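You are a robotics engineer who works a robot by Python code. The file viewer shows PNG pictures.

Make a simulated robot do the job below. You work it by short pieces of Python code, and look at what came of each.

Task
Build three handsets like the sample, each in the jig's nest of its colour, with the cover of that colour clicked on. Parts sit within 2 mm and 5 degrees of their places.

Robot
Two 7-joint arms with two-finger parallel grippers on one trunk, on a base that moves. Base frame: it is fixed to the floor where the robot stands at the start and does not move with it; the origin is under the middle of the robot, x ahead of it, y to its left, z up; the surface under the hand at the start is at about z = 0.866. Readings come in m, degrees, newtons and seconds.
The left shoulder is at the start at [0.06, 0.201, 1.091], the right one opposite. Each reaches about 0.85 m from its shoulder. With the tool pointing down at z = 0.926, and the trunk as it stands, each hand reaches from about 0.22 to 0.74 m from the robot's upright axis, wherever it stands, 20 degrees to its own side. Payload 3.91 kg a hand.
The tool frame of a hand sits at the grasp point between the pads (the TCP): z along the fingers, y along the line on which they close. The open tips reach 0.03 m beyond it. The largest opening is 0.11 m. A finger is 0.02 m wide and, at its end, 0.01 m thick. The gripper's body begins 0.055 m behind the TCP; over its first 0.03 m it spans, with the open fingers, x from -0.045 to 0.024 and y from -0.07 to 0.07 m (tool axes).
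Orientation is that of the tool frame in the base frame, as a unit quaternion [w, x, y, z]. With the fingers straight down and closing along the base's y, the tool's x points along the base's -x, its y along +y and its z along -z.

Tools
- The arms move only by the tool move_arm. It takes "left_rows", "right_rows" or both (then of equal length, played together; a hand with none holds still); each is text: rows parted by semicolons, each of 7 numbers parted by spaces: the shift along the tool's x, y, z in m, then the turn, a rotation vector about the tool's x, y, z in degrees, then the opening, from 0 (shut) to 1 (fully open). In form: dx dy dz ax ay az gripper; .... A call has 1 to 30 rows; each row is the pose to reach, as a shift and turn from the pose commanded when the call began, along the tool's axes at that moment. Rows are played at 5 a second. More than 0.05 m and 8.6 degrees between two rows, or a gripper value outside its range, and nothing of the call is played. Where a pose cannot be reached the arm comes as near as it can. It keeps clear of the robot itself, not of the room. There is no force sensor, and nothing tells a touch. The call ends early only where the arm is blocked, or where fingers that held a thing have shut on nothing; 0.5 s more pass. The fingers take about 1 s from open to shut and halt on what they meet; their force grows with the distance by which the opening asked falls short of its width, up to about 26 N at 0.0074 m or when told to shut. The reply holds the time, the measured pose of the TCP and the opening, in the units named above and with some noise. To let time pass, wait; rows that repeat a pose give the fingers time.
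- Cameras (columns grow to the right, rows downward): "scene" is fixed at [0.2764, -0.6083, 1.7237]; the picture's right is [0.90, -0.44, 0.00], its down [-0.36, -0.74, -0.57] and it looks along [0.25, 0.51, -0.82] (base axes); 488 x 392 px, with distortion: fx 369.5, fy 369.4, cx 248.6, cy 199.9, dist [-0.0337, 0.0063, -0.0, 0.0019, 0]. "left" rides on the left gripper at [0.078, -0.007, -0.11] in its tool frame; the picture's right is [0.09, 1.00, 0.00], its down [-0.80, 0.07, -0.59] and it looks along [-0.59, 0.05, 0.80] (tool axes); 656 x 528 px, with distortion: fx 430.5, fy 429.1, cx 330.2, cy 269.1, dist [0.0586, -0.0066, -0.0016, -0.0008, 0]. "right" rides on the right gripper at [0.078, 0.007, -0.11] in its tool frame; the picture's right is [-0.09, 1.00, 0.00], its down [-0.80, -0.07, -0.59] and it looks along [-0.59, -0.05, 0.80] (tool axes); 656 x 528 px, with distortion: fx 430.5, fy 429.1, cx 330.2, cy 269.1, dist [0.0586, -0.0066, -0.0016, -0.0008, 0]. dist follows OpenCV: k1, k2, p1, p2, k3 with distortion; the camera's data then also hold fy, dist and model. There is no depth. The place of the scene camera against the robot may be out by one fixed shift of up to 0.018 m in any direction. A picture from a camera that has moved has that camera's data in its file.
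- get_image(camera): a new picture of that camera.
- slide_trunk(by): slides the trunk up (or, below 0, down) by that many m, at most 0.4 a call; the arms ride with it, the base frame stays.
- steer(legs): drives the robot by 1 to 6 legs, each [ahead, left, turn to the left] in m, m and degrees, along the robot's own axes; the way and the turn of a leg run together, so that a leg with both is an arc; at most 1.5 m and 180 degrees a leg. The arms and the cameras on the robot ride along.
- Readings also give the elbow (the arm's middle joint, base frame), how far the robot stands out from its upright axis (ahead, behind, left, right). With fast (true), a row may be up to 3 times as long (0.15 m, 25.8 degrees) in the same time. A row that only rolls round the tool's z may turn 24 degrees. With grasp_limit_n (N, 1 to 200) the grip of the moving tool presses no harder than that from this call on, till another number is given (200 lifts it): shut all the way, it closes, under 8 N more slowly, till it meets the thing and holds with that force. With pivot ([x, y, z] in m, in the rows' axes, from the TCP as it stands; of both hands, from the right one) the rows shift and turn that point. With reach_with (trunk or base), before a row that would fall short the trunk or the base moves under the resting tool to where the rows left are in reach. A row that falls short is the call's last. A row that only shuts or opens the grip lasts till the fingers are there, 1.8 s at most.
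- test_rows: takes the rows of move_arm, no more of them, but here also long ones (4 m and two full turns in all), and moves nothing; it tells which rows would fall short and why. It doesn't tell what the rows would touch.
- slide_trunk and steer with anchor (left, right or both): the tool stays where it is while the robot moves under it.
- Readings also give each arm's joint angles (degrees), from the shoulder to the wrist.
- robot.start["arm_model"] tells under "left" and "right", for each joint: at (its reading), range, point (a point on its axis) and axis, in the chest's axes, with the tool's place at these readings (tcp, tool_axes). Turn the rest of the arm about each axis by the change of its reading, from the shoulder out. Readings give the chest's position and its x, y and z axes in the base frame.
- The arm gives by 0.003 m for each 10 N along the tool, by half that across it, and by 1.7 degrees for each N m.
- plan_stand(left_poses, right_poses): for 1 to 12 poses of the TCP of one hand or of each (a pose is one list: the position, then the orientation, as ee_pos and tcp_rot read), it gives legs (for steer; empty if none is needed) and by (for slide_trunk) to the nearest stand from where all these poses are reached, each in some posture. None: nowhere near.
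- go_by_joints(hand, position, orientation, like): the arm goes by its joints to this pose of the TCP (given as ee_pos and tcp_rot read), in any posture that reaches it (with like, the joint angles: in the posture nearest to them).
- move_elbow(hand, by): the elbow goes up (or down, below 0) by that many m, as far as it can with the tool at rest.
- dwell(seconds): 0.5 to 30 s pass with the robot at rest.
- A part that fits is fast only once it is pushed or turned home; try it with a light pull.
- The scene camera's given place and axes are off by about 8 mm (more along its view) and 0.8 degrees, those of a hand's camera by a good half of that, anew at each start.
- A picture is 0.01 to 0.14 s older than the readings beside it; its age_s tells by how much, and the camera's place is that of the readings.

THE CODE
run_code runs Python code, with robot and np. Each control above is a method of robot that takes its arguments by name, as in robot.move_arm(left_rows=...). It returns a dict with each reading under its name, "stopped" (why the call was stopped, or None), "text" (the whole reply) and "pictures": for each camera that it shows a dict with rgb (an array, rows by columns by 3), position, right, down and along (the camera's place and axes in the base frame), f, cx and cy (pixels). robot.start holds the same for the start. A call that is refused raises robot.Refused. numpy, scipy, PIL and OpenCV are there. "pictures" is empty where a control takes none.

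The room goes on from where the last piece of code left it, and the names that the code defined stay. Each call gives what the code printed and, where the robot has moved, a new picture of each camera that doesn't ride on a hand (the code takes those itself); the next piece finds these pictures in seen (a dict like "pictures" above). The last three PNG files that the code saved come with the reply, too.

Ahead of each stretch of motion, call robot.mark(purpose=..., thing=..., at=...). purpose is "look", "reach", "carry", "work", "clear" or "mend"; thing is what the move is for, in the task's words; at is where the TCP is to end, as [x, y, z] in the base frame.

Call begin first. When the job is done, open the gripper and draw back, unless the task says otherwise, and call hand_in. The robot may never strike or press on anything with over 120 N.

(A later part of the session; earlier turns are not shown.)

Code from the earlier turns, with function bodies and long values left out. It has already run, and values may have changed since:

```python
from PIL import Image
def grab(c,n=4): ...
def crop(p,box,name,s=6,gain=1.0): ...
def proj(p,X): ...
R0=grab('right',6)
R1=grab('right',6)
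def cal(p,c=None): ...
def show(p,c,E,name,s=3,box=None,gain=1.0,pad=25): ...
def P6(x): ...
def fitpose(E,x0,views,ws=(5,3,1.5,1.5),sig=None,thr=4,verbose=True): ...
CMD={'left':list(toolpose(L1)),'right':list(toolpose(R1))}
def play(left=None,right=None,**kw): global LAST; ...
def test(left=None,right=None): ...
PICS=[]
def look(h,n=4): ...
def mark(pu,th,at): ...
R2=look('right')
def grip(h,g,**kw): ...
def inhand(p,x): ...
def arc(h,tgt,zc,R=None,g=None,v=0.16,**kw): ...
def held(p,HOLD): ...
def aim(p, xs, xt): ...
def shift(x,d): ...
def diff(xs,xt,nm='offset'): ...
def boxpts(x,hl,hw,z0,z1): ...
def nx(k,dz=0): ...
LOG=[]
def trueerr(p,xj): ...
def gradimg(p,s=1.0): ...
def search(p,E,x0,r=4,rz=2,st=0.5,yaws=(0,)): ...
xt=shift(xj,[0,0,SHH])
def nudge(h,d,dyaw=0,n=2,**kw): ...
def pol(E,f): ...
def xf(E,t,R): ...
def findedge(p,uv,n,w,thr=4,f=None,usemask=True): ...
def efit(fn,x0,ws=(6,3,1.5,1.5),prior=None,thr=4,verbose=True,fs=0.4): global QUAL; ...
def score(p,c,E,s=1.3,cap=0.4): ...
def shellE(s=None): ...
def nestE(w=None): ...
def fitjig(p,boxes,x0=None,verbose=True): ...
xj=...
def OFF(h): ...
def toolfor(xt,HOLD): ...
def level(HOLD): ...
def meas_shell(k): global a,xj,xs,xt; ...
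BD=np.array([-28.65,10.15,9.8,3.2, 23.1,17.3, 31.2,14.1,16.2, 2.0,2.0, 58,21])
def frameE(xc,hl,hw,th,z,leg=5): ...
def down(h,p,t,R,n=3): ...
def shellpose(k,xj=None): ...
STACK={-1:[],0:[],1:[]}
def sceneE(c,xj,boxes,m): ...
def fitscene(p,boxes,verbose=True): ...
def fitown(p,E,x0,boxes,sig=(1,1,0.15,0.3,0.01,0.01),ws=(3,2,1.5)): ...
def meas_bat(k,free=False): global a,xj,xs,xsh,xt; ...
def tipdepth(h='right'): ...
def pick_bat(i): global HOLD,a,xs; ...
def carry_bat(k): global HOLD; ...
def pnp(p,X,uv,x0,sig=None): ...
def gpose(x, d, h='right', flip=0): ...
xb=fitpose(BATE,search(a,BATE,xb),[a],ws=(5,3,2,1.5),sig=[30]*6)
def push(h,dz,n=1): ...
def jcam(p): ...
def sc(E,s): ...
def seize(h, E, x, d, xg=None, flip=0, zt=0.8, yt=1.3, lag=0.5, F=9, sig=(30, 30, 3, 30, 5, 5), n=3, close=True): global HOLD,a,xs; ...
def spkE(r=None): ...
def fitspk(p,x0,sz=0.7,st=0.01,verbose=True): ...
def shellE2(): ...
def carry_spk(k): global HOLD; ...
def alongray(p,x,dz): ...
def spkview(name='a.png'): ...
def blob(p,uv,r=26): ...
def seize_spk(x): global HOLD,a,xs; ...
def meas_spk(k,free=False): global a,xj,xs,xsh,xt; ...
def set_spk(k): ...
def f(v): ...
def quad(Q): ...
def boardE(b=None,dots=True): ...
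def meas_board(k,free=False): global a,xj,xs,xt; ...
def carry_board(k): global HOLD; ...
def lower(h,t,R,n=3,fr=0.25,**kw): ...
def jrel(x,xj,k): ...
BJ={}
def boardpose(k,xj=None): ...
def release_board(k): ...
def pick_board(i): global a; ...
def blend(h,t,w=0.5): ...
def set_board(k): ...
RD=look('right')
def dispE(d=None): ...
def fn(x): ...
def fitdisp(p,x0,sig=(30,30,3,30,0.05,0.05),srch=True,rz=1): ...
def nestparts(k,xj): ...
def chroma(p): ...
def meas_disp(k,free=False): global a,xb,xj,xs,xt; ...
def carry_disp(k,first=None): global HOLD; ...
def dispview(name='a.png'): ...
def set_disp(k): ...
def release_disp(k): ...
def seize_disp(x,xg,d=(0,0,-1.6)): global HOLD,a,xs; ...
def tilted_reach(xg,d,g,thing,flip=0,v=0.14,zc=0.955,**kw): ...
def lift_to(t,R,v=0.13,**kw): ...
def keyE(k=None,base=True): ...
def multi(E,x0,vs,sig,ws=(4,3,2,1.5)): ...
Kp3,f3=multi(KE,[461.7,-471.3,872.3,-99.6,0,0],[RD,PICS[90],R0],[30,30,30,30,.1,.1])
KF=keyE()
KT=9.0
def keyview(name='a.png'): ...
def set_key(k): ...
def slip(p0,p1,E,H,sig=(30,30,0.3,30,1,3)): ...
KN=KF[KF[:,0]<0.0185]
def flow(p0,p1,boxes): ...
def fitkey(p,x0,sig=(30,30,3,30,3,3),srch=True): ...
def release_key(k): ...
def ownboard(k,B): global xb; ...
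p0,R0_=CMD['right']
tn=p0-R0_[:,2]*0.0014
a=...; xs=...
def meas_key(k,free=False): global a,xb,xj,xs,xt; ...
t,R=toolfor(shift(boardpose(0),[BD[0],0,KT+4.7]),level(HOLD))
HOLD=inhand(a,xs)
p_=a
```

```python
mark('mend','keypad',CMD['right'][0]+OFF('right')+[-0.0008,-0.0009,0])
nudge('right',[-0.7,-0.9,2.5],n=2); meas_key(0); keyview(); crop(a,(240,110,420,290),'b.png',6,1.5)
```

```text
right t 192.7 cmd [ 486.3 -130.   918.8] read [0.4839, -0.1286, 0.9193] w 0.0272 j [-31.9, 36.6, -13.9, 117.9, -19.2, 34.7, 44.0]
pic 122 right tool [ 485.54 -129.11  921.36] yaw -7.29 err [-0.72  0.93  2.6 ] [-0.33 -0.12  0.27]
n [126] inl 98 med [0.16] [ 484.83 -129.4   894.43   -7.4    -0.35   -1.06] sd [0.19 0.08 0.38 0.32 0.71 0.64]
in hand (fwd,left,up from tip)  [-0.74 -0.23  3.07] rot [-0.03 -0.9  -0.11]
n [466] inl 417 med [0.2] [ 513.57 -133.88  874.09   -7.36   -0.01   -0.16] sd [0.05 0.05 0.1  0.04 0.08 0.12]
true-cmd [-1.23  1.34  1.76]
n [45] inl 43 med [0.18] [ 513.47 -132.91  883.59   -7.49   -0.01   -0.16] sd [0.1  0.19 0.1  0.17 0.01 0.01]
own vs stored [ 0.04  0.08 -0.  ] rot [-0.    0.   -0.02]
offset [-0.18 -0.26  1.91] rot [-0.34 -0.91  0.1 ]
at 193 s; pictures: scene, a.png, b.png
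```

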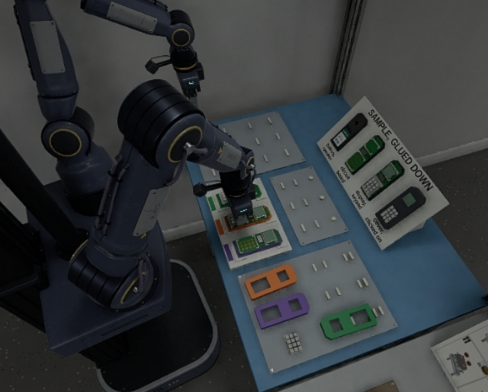

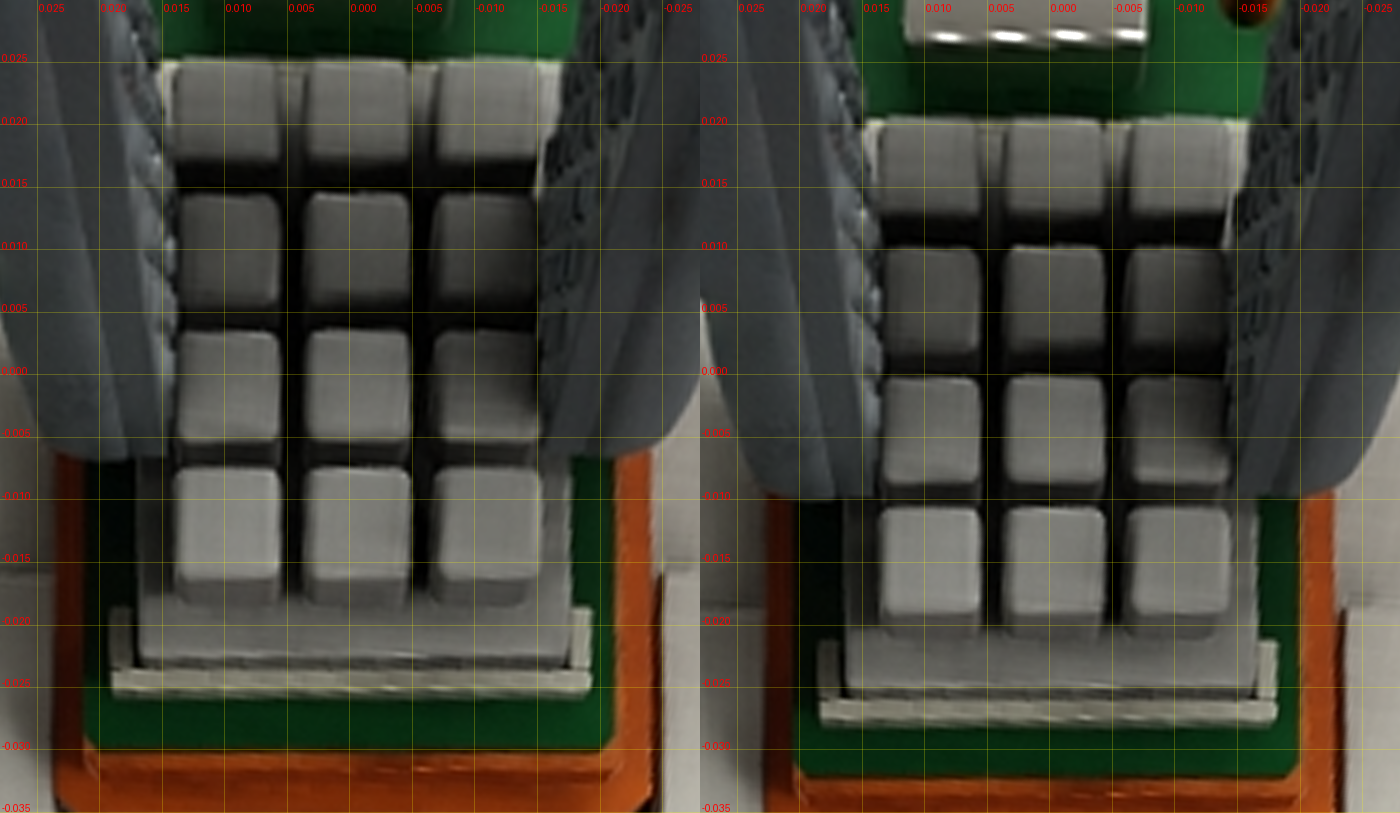

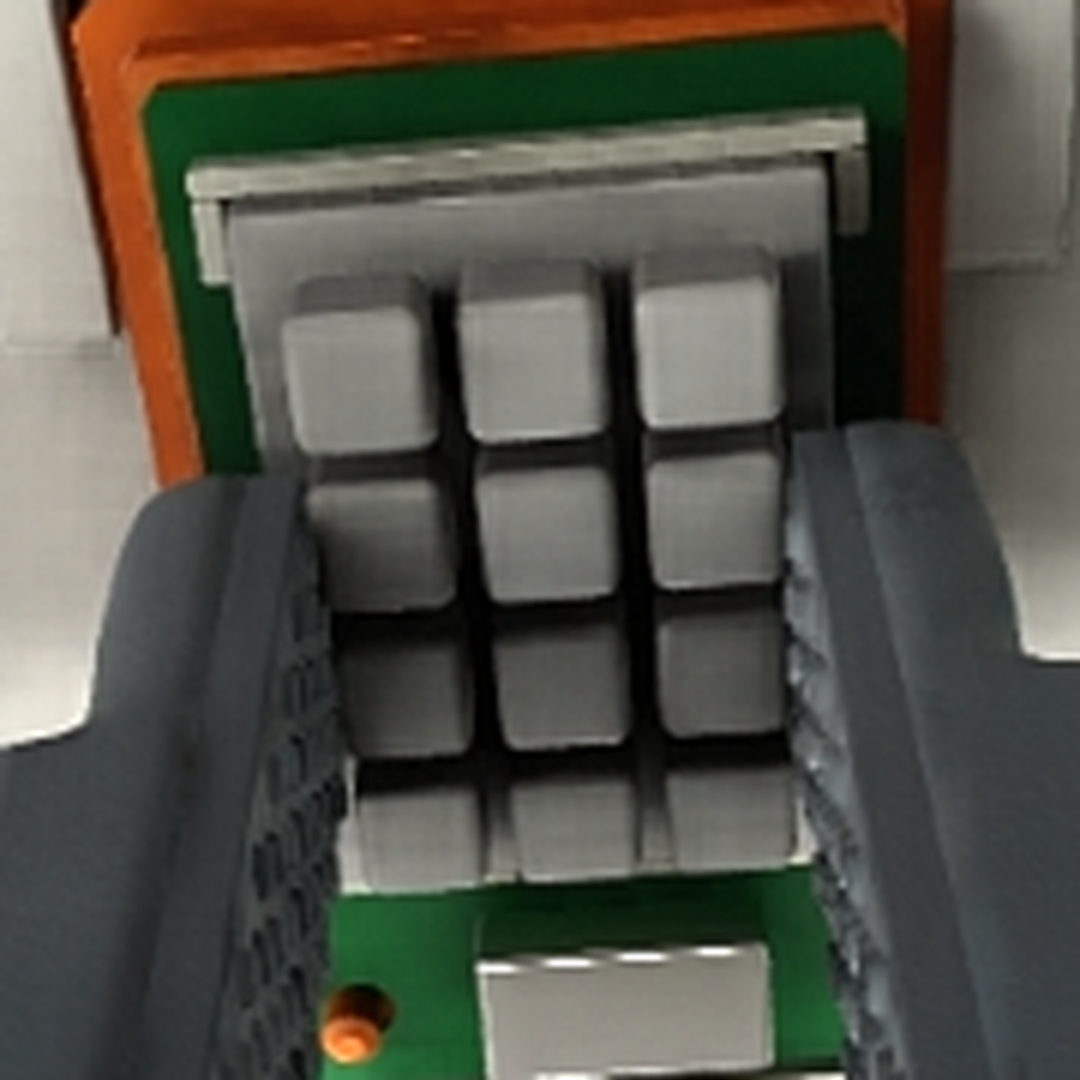

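```python
mark('carry','keypad',CMD['right'][0]+OFF('right')+[0,0,-0.0015])
push('right',1.5); d,r=meas_key(0)
assert d[2]<1.1
mark('clear','keypad',CMD['right'][0]+[0,0,0.04]); grip('right',0.036)
d,r=meas_key(0,True); keyview()
```

```text
right t 193.8 cmd [ 486.3 -130.   917.3] read [0.4841, -0.1301, 0.919] w 0.0272 j [-31.8, 36.7, -13.9, 118.0, -19.3, 34.5, 44.0]
pic 123 right tool [ 484.66 -129.29  919.73] yaw -7.30 err [-1.6   0.75  2.47] [-0.27 -0.18  0.26]
n [126] inl 99 med [0.15] [ 483.98 -129.56  892.79   -7.42   -0.32   -1.12] sd [0.19 0.08 0.38 0.32 0.71 0.64]
in hand (fwd,left,up from tip)  [-0.73 -0.23  3.06] rot [-0.08 -0.9  -0.12]
n [459] inl 393 med [0.19] [ 513.05 -133.48  873.19   -7.35    0.12   -0.24] sd [0.04 0.05 0.11 0.04 0.08 0.13]
true-cmd [-1.51  0.86  2.57]
n [48] inl 48 med [0.15] [ 512.26 -132.61  882.68   -7.48    0.12   -0.24] sd [0.1  0.18 0.1  0.17 0.01 0.01]
own vs stored [-0.66 -0.17 -0.01] rot [0. 0. 0.]
offset [ 0.26 -0.64  1.23] rot [-0.44 -0.88  0.07]
Traceback (most recent call last):
  File "code116", line 3, in <module>
    assert d[2]<1.1
           ^^^^^^^^
AssertionError
at 194 s; pictures: scene
```

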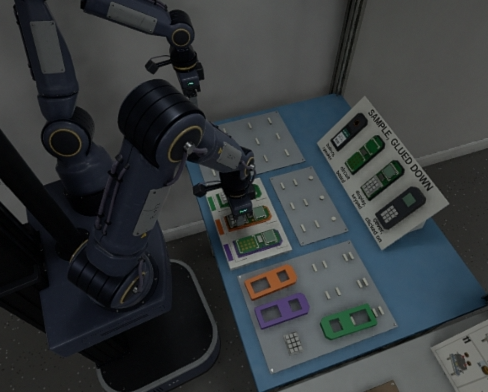

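```python
mark('clear','keypad',CMD['right'][0]+[0,0,0.04]); grip('right',0.036)
d,r=meas_key(0,True); keyview(); print(BJ)
```

```text
right t 194.4 cmd [ 486.3 -130.   917.3] read [0.4843, -0.1306, 0.9191] w 0.0357 j [-31.8, 36.8, -14.0, 117.9, -19.1, 34.6, 44.2]
pic 124 right tool [ 486.29 -129.07  918.58] yaw -7.86 err [0.04 0.97 1.32] [-0.23 -0.08 -0.3 ]
n [149] inl 115 med [0.2] [ 485.62 -129.13  891.45   -7.6     0.09   -1.28] sd [0.27 0.09 0.55 0.33 0.87 0.83]
in hand (fwd,left,up from tip)  [-0.72 -0.05  2.87] rot [ 0.31 -1.16  0.25]
n [447] inl 389 med [0.21] [ 514.04 -132.7   872.55   -7.39    0.17   -0.17] sd [0.04 0.06 0.1  0.04 0.08 0.12]
true-cmd [-0.92  0.33  2.03]
n [49] inl 48 med [0.2] [ 513.39 -132.34  882.05   -7.45    0.17   -0.17] sd [0.11 0.17 0.1  0.16 0.01 0.01]
own vs stored [ 0.19 -0.48 -0.01] rot [0.   0.   0.08]
offset [ 0.72 -0.4   0.49] rot [-0.09 -1.1  -0.15]
{-1: array([0.29626924, 0.76716584, 0.0880831 ]), 0: array([-0.66803915,  0.30908473, -0.05900261]), 1: array([-0.64393154, -0.67926173,  0.35389818])}
at 194 s; pictures: scene, a.png
```

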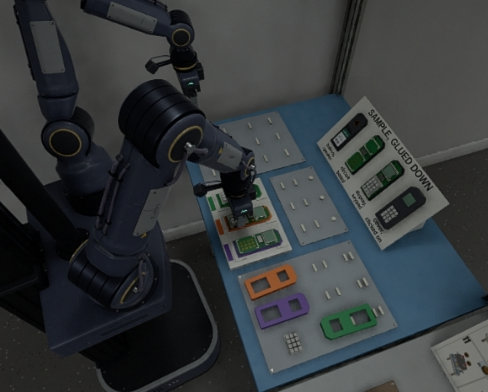

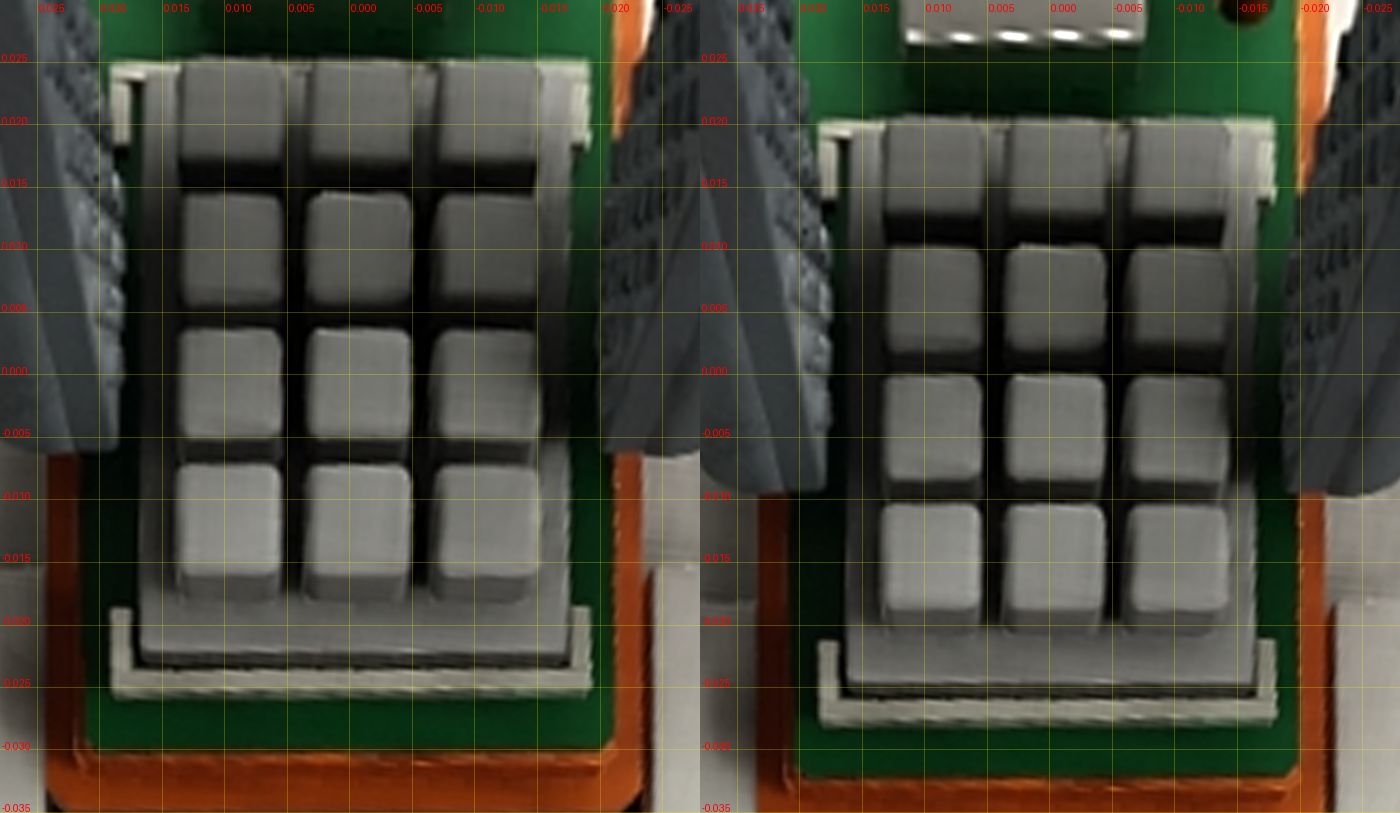

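```python
STACK[0].append('keypad'); print(Kp3)
Kp3=np.r_[Kp3[:4],0,0]
t,R=gpose(Kp3,[0,0,9.0]); pl=arc('right',t,0.955,R,0.036,v=0.14,rwin=(0.1,0.92)); print(len(pl)); test(right=pl)
mark('reach','keypad',t-[0,0,0.0115]); play(right=pl)
a=look('right'); xk=fitpose(KF,search(a,KF,Kp3,r=4,rz=2,st=0.8,yaws=(-2,0,2)),[a],ws=(5,3,2,1.5),sig=(30,30,3,30,3,3)); inhand(a,xk); show(a,cal(a),xf(KF,*P6(xk)),'a.png'); Image.fromarray(a['rgb']).save('b.png')
```

```text
[ 461.85195082 -470.95540925  872.90441241  -99.6735329    -0.00426226    0.00458343]
23
every row is in reach
right t 199.9 cmd [ 463.6 -471.5  909.8] read [0.4613, -0.4709, 0.9123] w 0.0357 j [4.2, 26.7, -39.3, 110.2, 2.1, 35.6, 59.7]
pic 125 right tool [ 462.27 -470.55  911.07] yaw -99.78 err [-1.28  0.91  1.26] [-0.07 -0.08 -0.11]
n [188] inl 136 med [0.3] [ 460.78 -471.36  871.85  -99.56    0.01   -2.45] sd [0.09 0.25 0.54 0.27 0.69 0.57]
in hand (fwd,left,up from tip)  [ 1.02 -1.39 -9.22] rot [-0.07 -2.39  0.22]
at 200 s; pictures: scene, a.png, b.png
```

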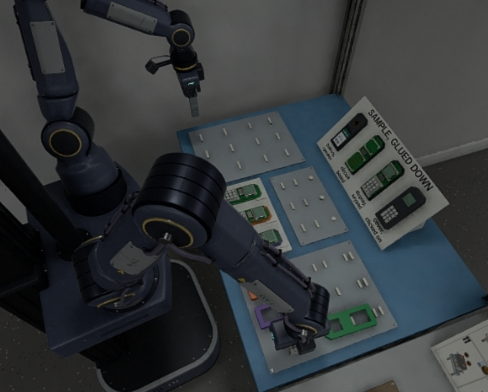

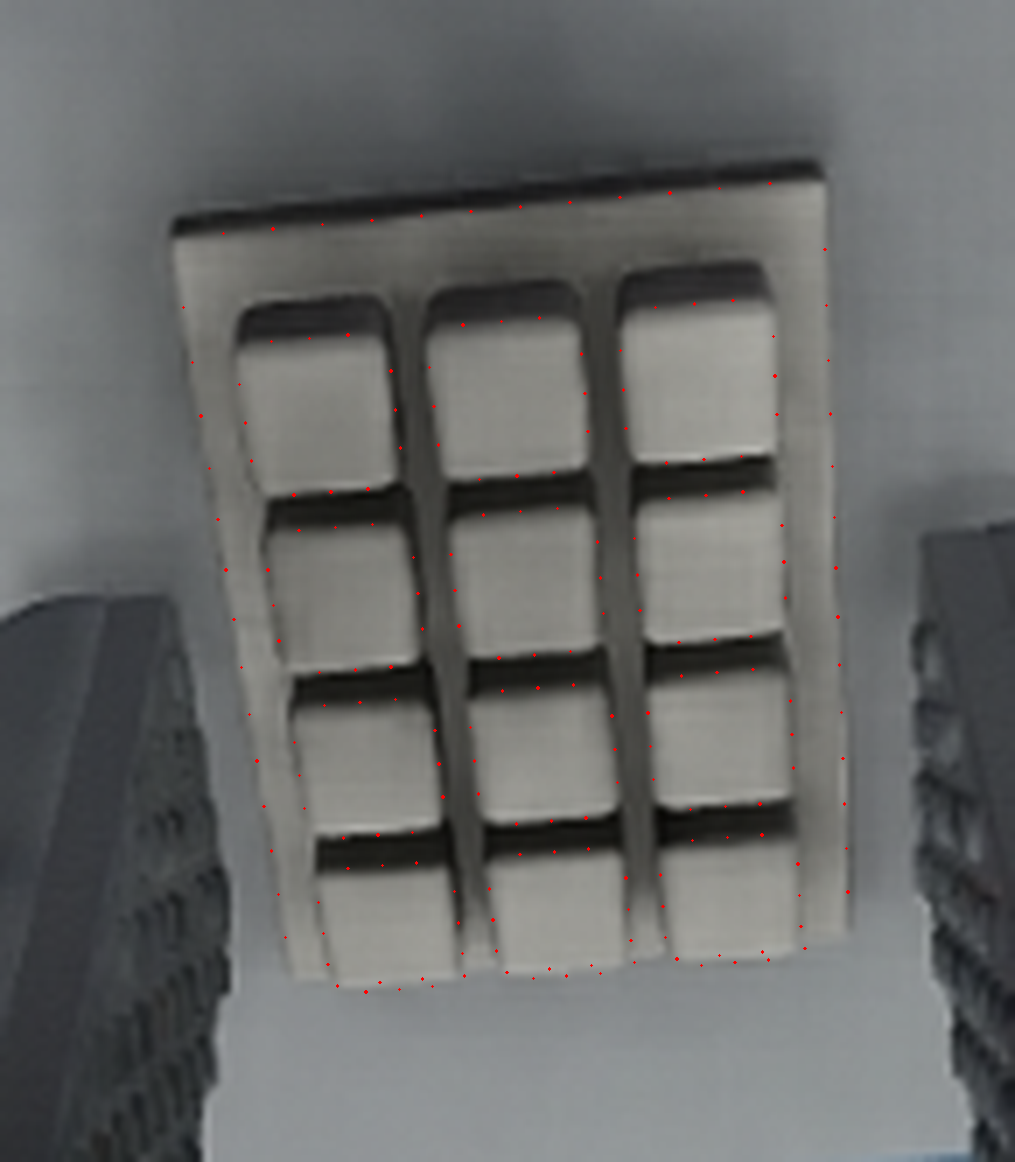

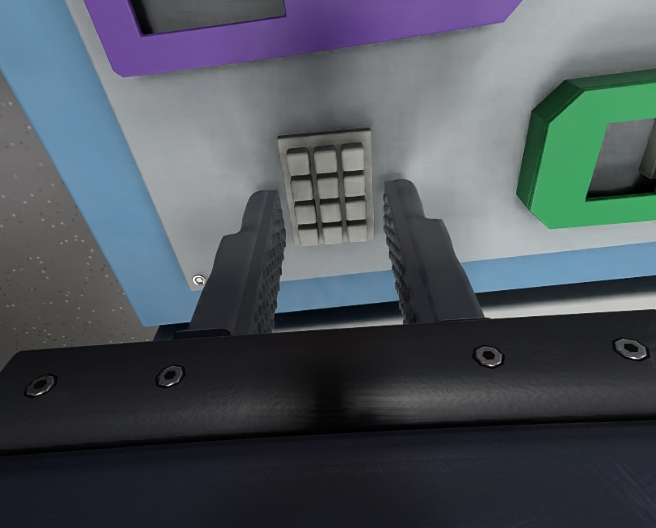

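```python
xg=np.r_[xk[:4],0,0]
seize('right',KN,xk,[0,0,-2.5],xg=xg,sig=(30,30,3,30,3,3),zt=0.75,lag=0.3); show(a,cal(a),xf(KF,*P6(xs)),'a.png')
```

```text
right t 200.8 cmd [ 462.1 -472.3  897.8] read [0.4596, -0.4725, 0.9008] w 0.0357 j [5.9, 28.2, -38.2, 110.6, 3.2, 33.7, 58.5]
pic 126 right tool [ 459.5  -471.81  898.93] yaw -99.81 err [-2.55  0.46  1.14] [ 0.18 -0.19 -0.36]
n [159] inl 118 med [0.28] [ 459.89 -471.99  871.56  -99.51    0.46   -2.18] sd [0.09 0.26 0.55 0.28 0.71 0.85]
in hand (fwd,left,up from tip)  [0.24 0.38 2.64] rot [ 0.39 -2.45  0.31]
tip error (tool axes) [-0.34  0.39 -0.14]
right t 202.2 cmd [ 462.1 -472.3  897.8] read [0.4599, -0.4723, 0.9012] w 0.027 j [5.9, 28.3, -38.2, 110.4, 3.0, 34.1, 58.3]
pic 127 right tool [ 459.85 -471.57  899.39] yaw -99.46 err [-2.21  0.7   1.61] [ 0.27  0.03 -0.  ]
n [124] inl 92 med [0.28] [ 459.66 -471.57  872.75  -99.53    0.15   -1.48] sd [0.11 0.3  0.63 0.41 1.08 0.89]
in hand (fwd,left,up from tip)  [ 0.17 -0.11  3.35] rot [ 0.31 -1.8  -0.07]
at 202 s; pictures: scene, a.png
```

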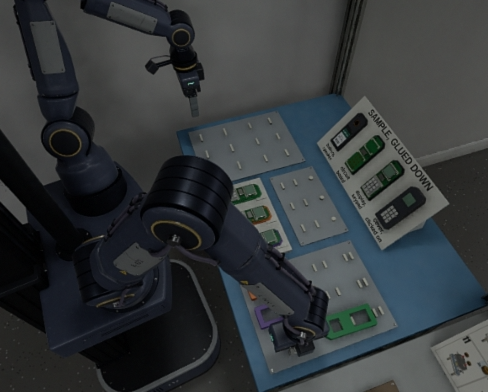

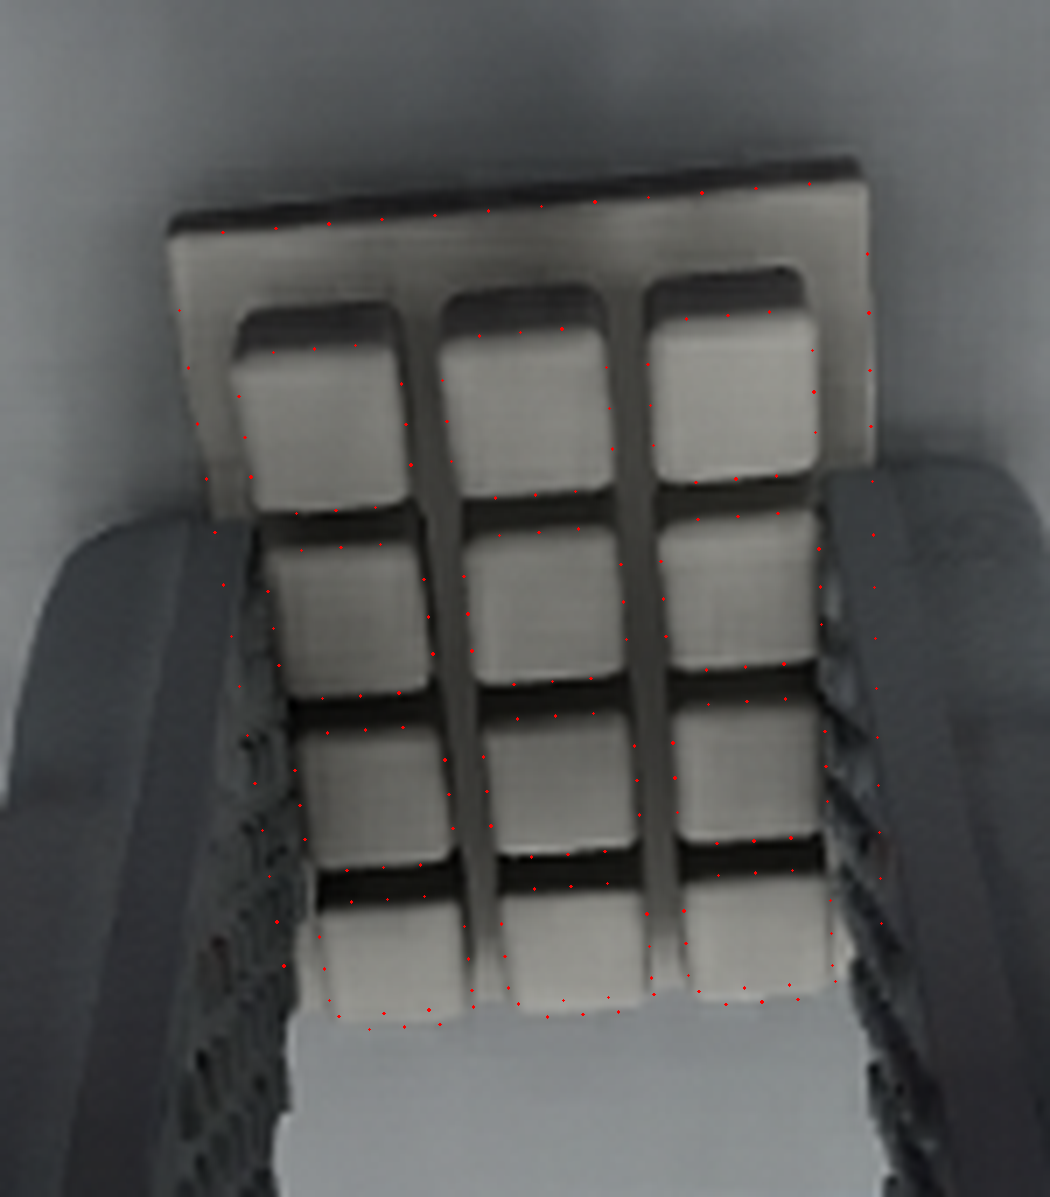

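```python
t,R=toolfor(shift(boardpose(-1),[BD[0],0,KT+4.7]),level(HOLD)); mark('carry','keypad',t-[0,0,0.0047])
play(right=arc('right',t,0.95,R,v=0.14,rwin=(0.1,0.92))); meas_key(-1,True); HOLD=inhand(a,xs)
show(a,cal(a),np.vstack([xf(KF,*P6(xs)),a['E']]),'b.png',5,(220,90,440,320),1.4)
print([ (i,e.round(1)) for h,i,e in LOG[-30:] if h=='right'])
```

```text
right t 207.0 cmd [ 476.3 -208.8  920.9] read [0.4746, -0.2093, 0.9234] w 0.027 j [-22.4, 29.0, -17.2, 123.3, -21.1, 33.0, 32.7]
pic 128 right tool [ 473.55 -208.83  923.44] yaw -7.40 err [-2.77  0.    2.52] [ 0.26  0.06 -0.29]
n [127] inl 100 med [0.21] [ 473.18 -208.83  894.77   -7.25   -0.08   -0.68] sd [0.29 0.09 0.59 0.38 0.98 0.87]
in hand (fwd,left,up from tip)  [-0.32 -0.17  1.33] rot [-0.32 -0.78  0.15]
n [214] inl 194 med [0.25] [ 511.52 -134.16  872.77   -7.38   -0.04   -0.15] sd [0.08 0.09 0.13 0.06 0.13 0.14]
true-cmd [-1.08  0.63  2.94]
n [44] inl 44 med [0.15] [ 501.53 -212.66  882.34   -7.31   -0.04   -0.15] sd [0.1  0.22 0.1  0.19 0.01 0.01]
own vs stored [-0.09  0.09  0.01] rot [-0.   -0.   -0.01]
offset [0.07 0.19 3.51] rot [-0.03 -0.53  0.05]
in hand (fwd,left,up from tip)  [-0.32 -0.17  1.33] rot [-0.32 -0.78  0.15]
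[(66, array([-2.2,  0.1,  0.7])), (67, array([-2.4,  0.4,  1.7])), (68, array([-1.8, -0. ,  1.4])), (92, array([-2. ,  0.6,  1.3])), (93, array([-1.7,  0.5,  1.4])), (94, array([-2.1,  0.7,  1.6])), (98, array([-1.8, -0.3,  2.6])), (99, array([-1.8,  0.2,  2.8])), (100, array([-1.4,  0.5,  2.8])), (104, array([-0.8,  0.8,  1.6])), (105, array([-1.1,  0.9,  2. ])), (106, array([-1.6,  0.6,  1.4])), (111, array([-1. ,  1.8,  1.8])), (112, array([-1.2,  0.4,  2. ])), (113, array([-1.8,  0.5,  1.4])), (120, array([-1.9,  0.6,  2.2])), (121, array([-1.2,  1.6,  5.2])), (122, array([-1.2,  1.3,  1.8])), (123, array([-1.5,  0.9,  2.6])), (124, array([-0.9,  0.3,  2. ])), (128, array([-1.1,  0.6,  2.9]))]
at 207 s; pictures: scene, b.png
```

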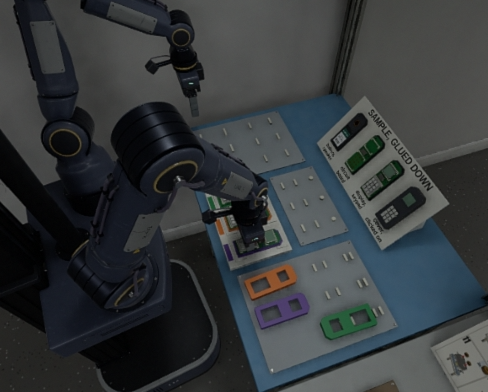

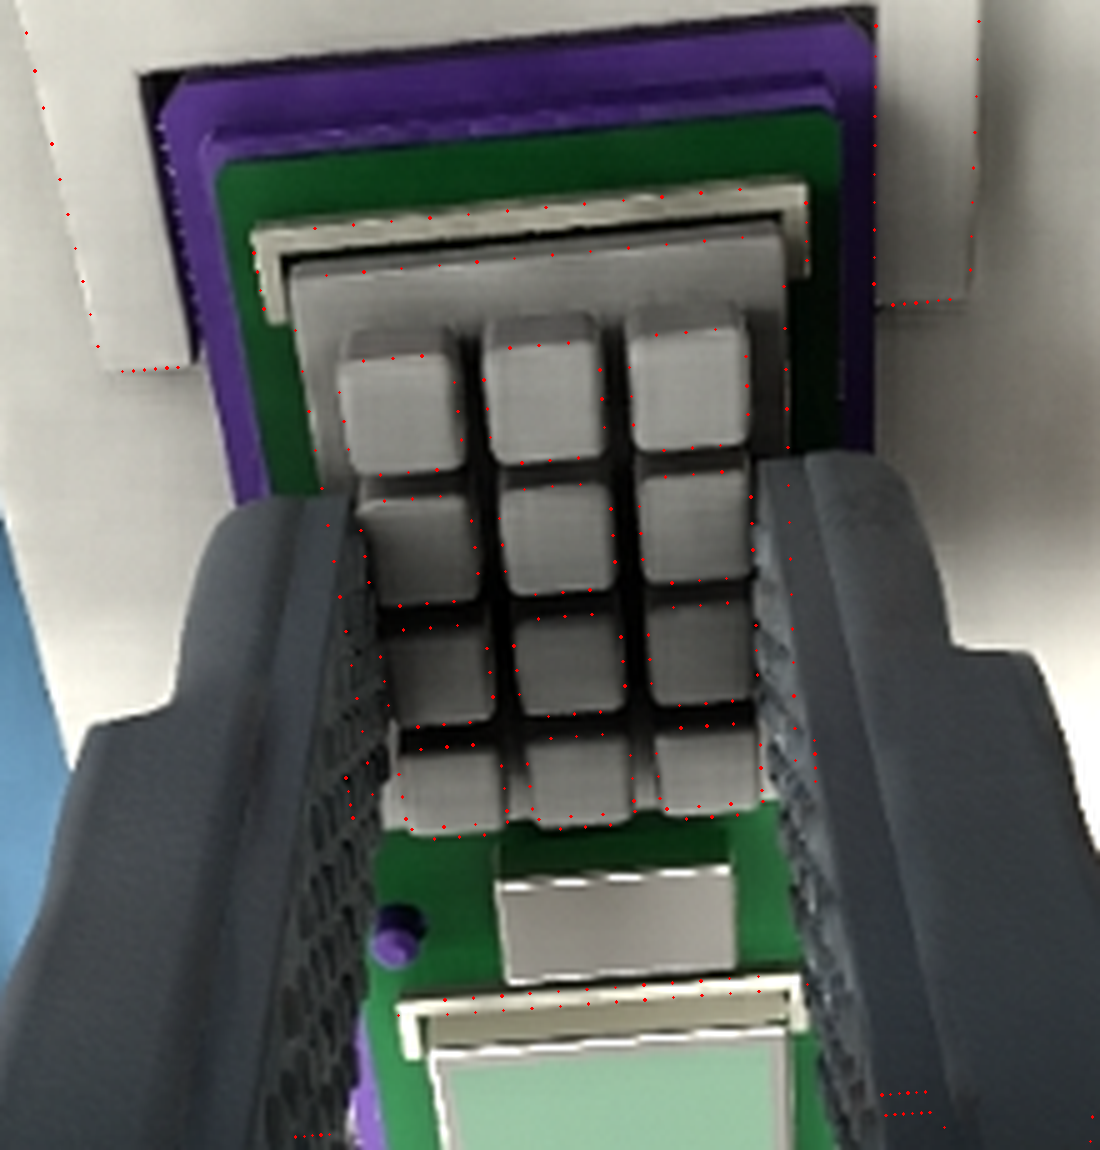

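```python
flow(PICS[127],a,[(290,160,370,200),(295,200,370,225),(300,222,370,248)])
t,R=aim(a,xs[:4],shift(xt,[-0.1,0,0.2])[:4]); p_=a; lower('right',blend('right',t),R,3,0.15)
d,r=meas_key(-1); keyview(); crop(a,(240,110,420,290),'b.png',6,1.5); flow(p_,a,[(290,160,370,200),(295,200,370,225),(300,222,370,248)])
```

```text
(290, 160) [-0.95 -3.8 ] 0.846
(295, 200) [-0.5  -3.74] 0.891
(300, 222) [-0.25 -4.17] 0.921
right t 207.6 cmd [ 476.5 -209.   917.6] read [0.4756, -0.2079, 0.9209] w 0.027 j [-22.3, 29.5, -17.2, 123.3, -21.2, 32.5, 32.8]
pic 129 right tool [ 476.57 -207.04  921.08] yaw -7.42 err [0.11 1.94 3.47] [ 0.31 -0.05 -0.26]
n [126] inl 100 med [0.19] [ 476.29 -207.02  892.33   -7.28   -0.     -0.84] sd [0.19 0.08 0.39 0.34 0.72 0.67]
in hand (fwd,left,up from tip)  [-0.28 -0.17  1.25] rot [-0.32 -0.82  0.14]
n [212] inl 190 med [0.27] [ 514.08 -132.2   872.8    -7.33   -0.07   -0.16] sd [0.08 0.09 0.15 0.06 0.14 0.17]
true-cmd [-0.85  0.62  3.83]
n [45] inl 43 med [0.18] [ 504.19 -210.41  882.38   -7.29   -0.07   -0.16] sd [0.1  0.19 0.1  0.17 0.01 0.01]
own vs stored [-0.01  0.29 -0.01] rot [-0.    0.   -0.04]
offset [ 0.57 -0.18  1.03] rot [ 0.07 -0.68  0.01]
(290, 160) [-0.02 -0.01] 0.999
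(295, 200) [-0.01  0.01] 0.998
(300, 222) [-0.    0.02] 0.998
at 208 s; pictures: scene, a.png, b.png
```

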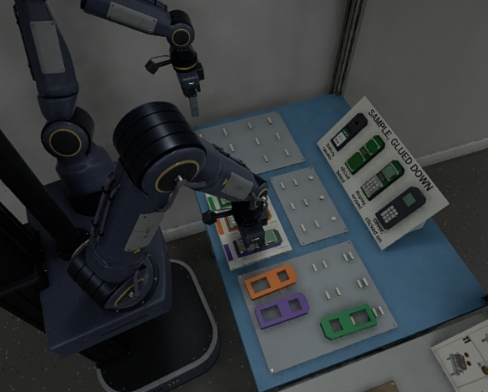

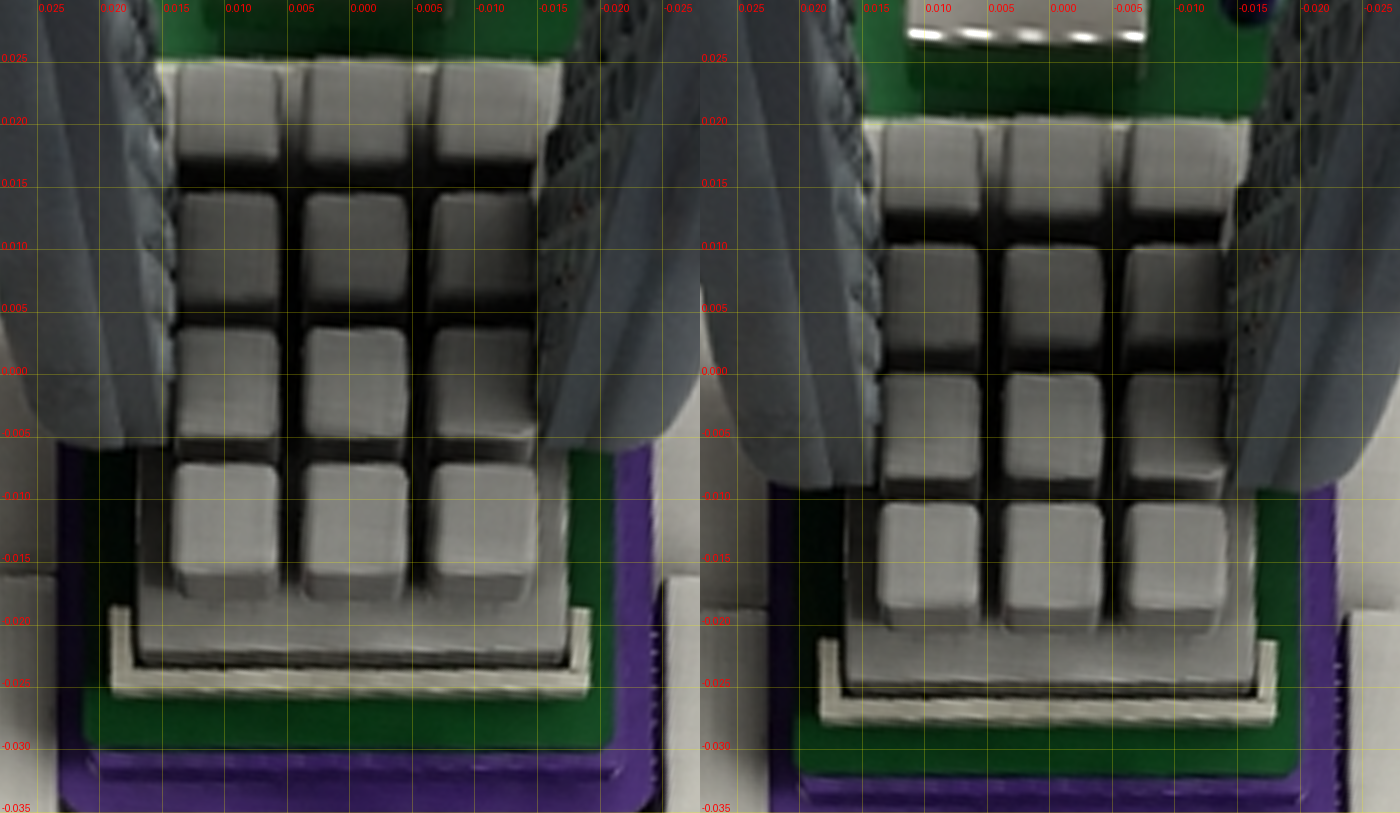

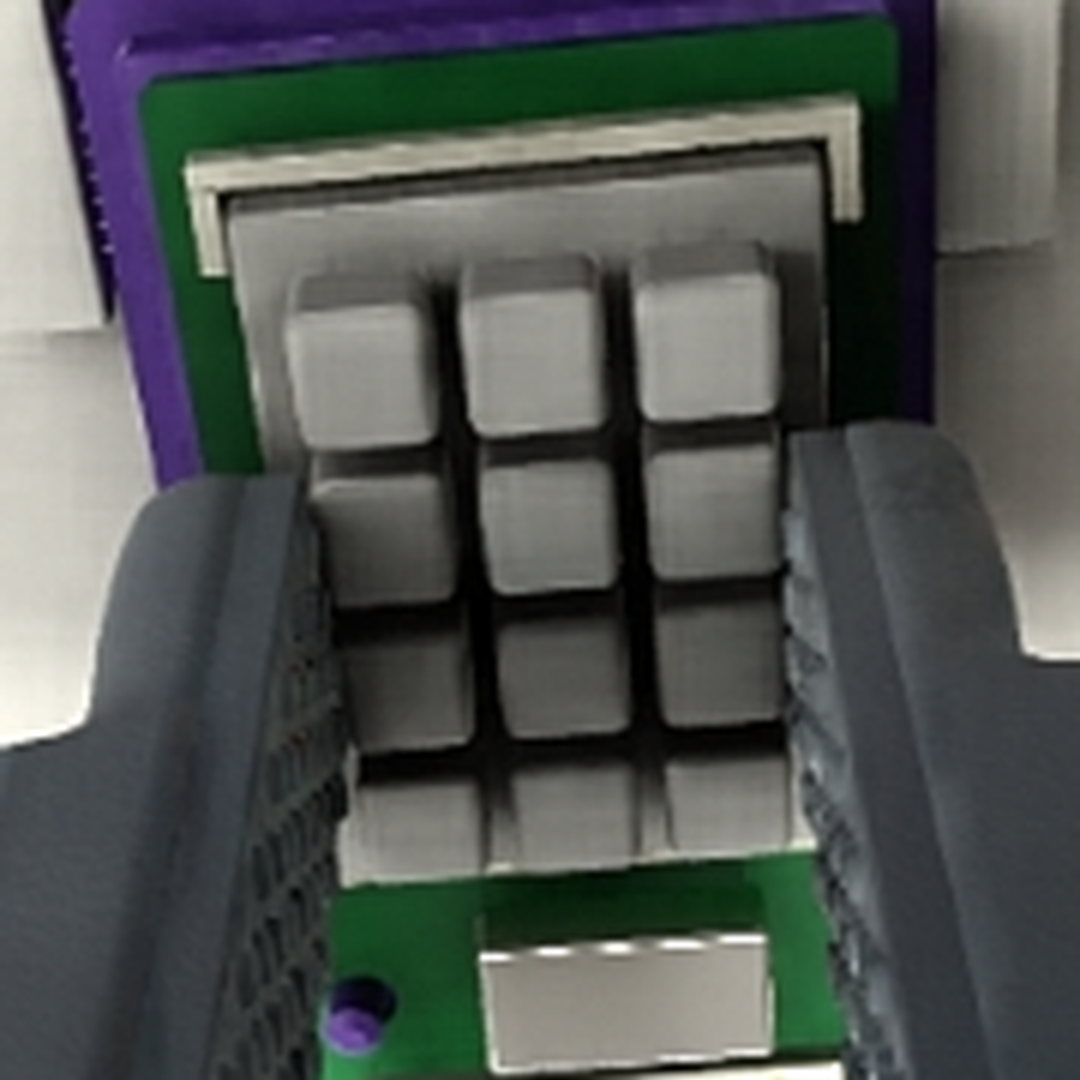

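```python
mark('clear','keypad',CMD['right'][0]+[0,0,0.04]); grip('right',0.036)
d,r=meas_key(-1,True); keyview(); print(BJ); Image.fromarray(a['rgb']).save('b.png')
```

```text
right t 208.5 cmd [ 476.5 -209.   917.6] read [0.4749, -0.2084, 0.9197] w 0.0362 j [-22.5, 29.8, -17.3, 123.3, -21.4, 32.4, 32.8]
pic 130 right tool [ 475.37 -206.68  919.98] yaw -7.18 err [-1.1   2.3   2.36] [ 0.02  0.09 -0.02]
n [157] inl 128 med [0.2] [ 475.53 -207.28  892.42   -6.99    0.38   -1.35] sd [0.26 0.07 0.52 0.26 0.68 0.85]
in hand (fwd,left,up from tip)  [ 0.28 -0.58  2.44] rot [ 0.37 -1.44  0.19]
n [209] inl 190 med [0.26] [ 513.31 -132.23  873.02   -7.36   -0.14   -0.11] sd [0.08 0.09 0.16 0.07 0.15 0.16]
true-cmd [-1.28  0.95  2.39]
n [47] inl 45 med [0.2] [ 503.36 -210.57  882.7    -7.32   -0.14   -0.11] sd [0.11 0.16 0.1  0.16 0.01 0.01]
own vs stored [-0.   -0.14 -0.  ] rot [ 0. -0.  0.]
offset [ 0.65 -0.3   0.77] rot [ 0.52 -1.24  0.33]
{-1: array([0.18801189, 1.00708592, 0.03947844]), 0: array([-0.66803915,  0.30908473, -0.05900261]), 1: array([-0.64393154, -0.67926173,  0.35389818])}
at 209 s; pictures: scene, a.png, b.png
```

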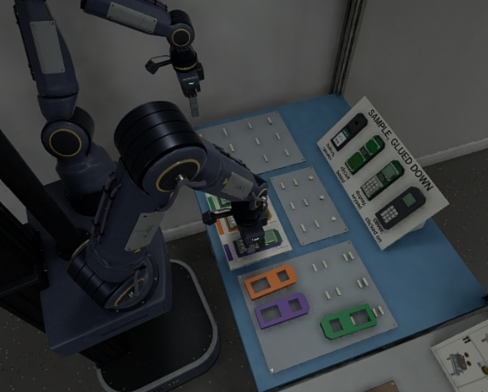

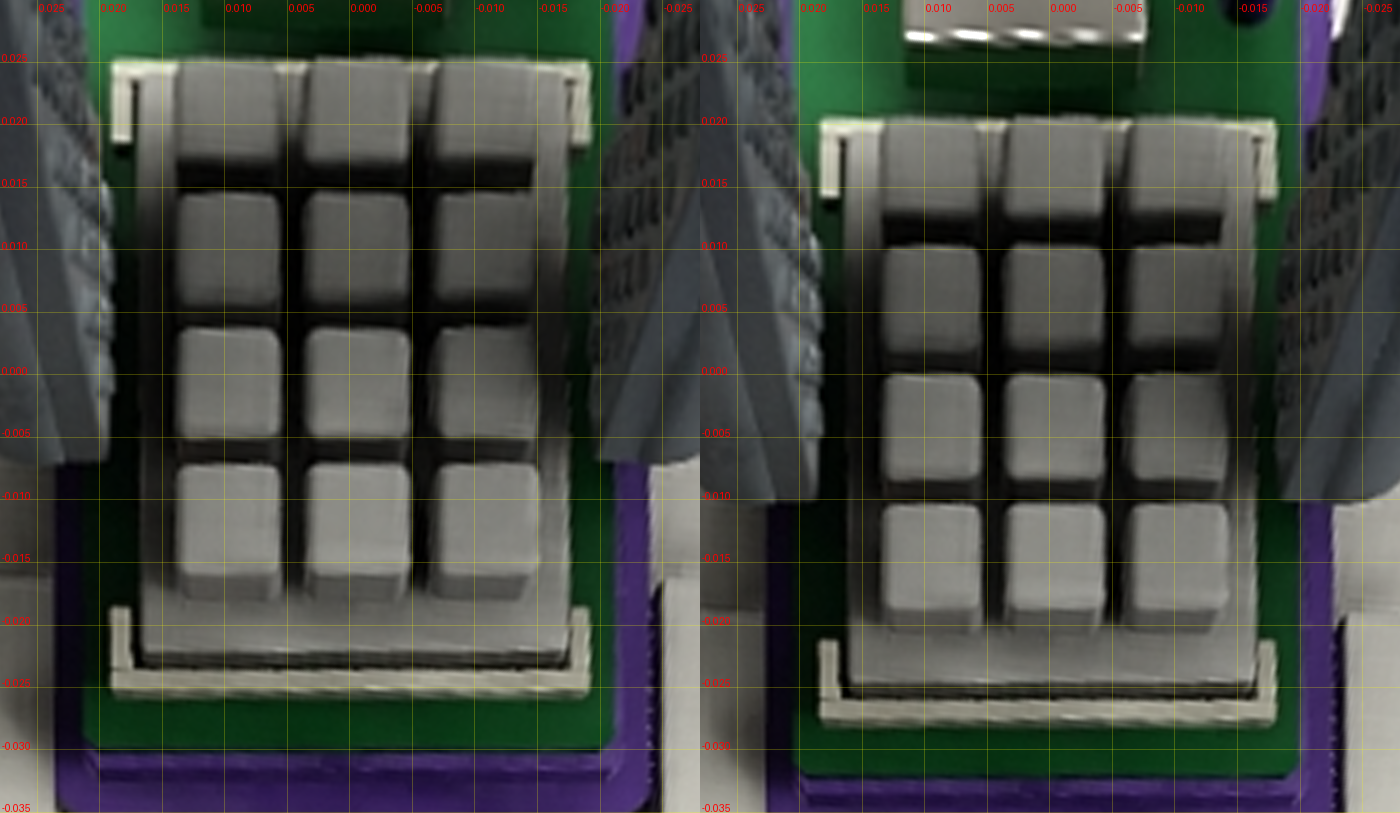

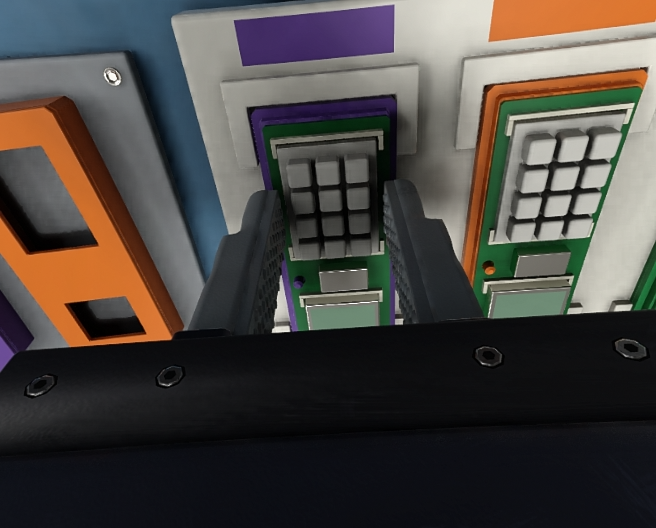

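```python
STACK[-1].append('keypad')
crop(a,(460,80,656,280),'a.png',6,1.1)
CV={'o':[483,-320,876],'p':[475,-395,876],'g':[597,-487,876]}
for n,c_ in CV.items():
    L=[]
    for i,p in enumerate(PICS):
        if p.get('h')!='right': continue
        X=np.array([[c_[0]+dx,c_[1]+dy,c_[2]] for dx in(-55,-20,20,55) for dy in(-22,22)])/1e3; c=cal(p)
        if (((X-c['position'])@c['along'])<0.03).any(): continue
        uv=proj(c,X); s=((uv[:,0]>0)&(uv[:,0]<656)&(uv[:,1]>0)&(uv[:,1]<325)).sum()
        if s>=5: L.append((i,int(s)))
    print(n,L)
```

```text
o [(128, 5)]
p []
g [(1, 8), (3, 8), (114, 7), (115, 5), (116, 6), (117, 6), (118, 7), (119, 6)]
at 209 s; pictures: a.png
```

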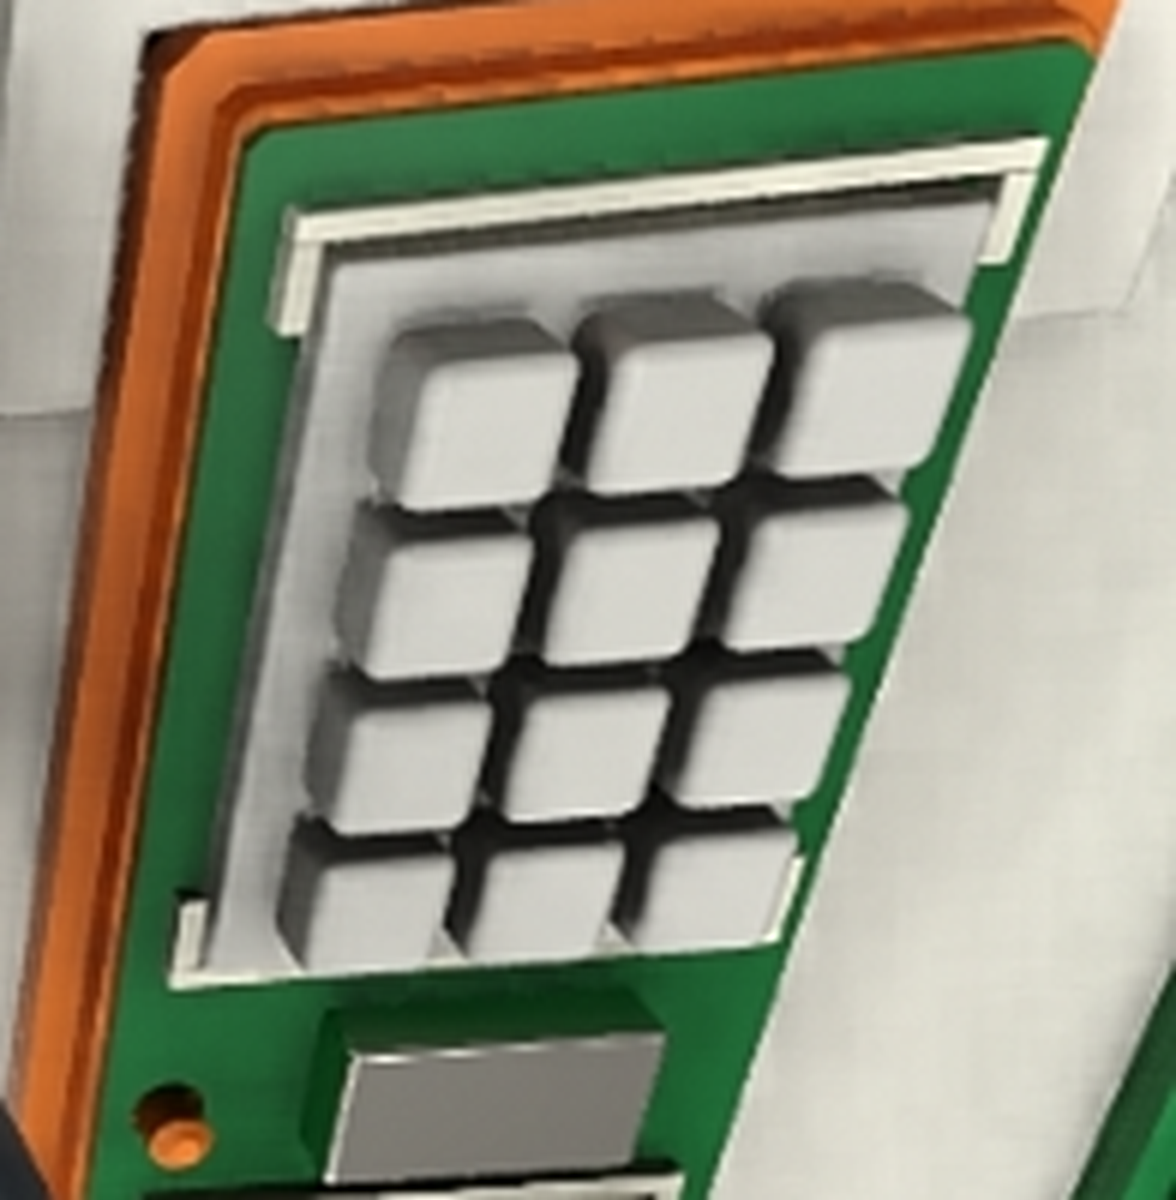

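```python
def sheet(ps,name,cols=3):
    W,H=656,360; n=len(ps); o=Image.new('RGB',(W*cols,H*((n+cols-1)//cols)))
    for i,p in enumerate(ps): o.paste(Image.fromarray(p['rgb'][:H]),((i%cols)*W,(i//cols)*H))
    o.save(name)
sheet([R0,R1,R2,RD,PICS[1],PICS[3],PICS[6],PICS[28],PICS[73],PICS[90],PICS[101],PICS[110]],'a.png')
S_=grab('scene',8); crop(S_,(300,85,460,260),'b.png',7,1.8)
```

```text
at 209 s; pictures: a.png, b.png
```

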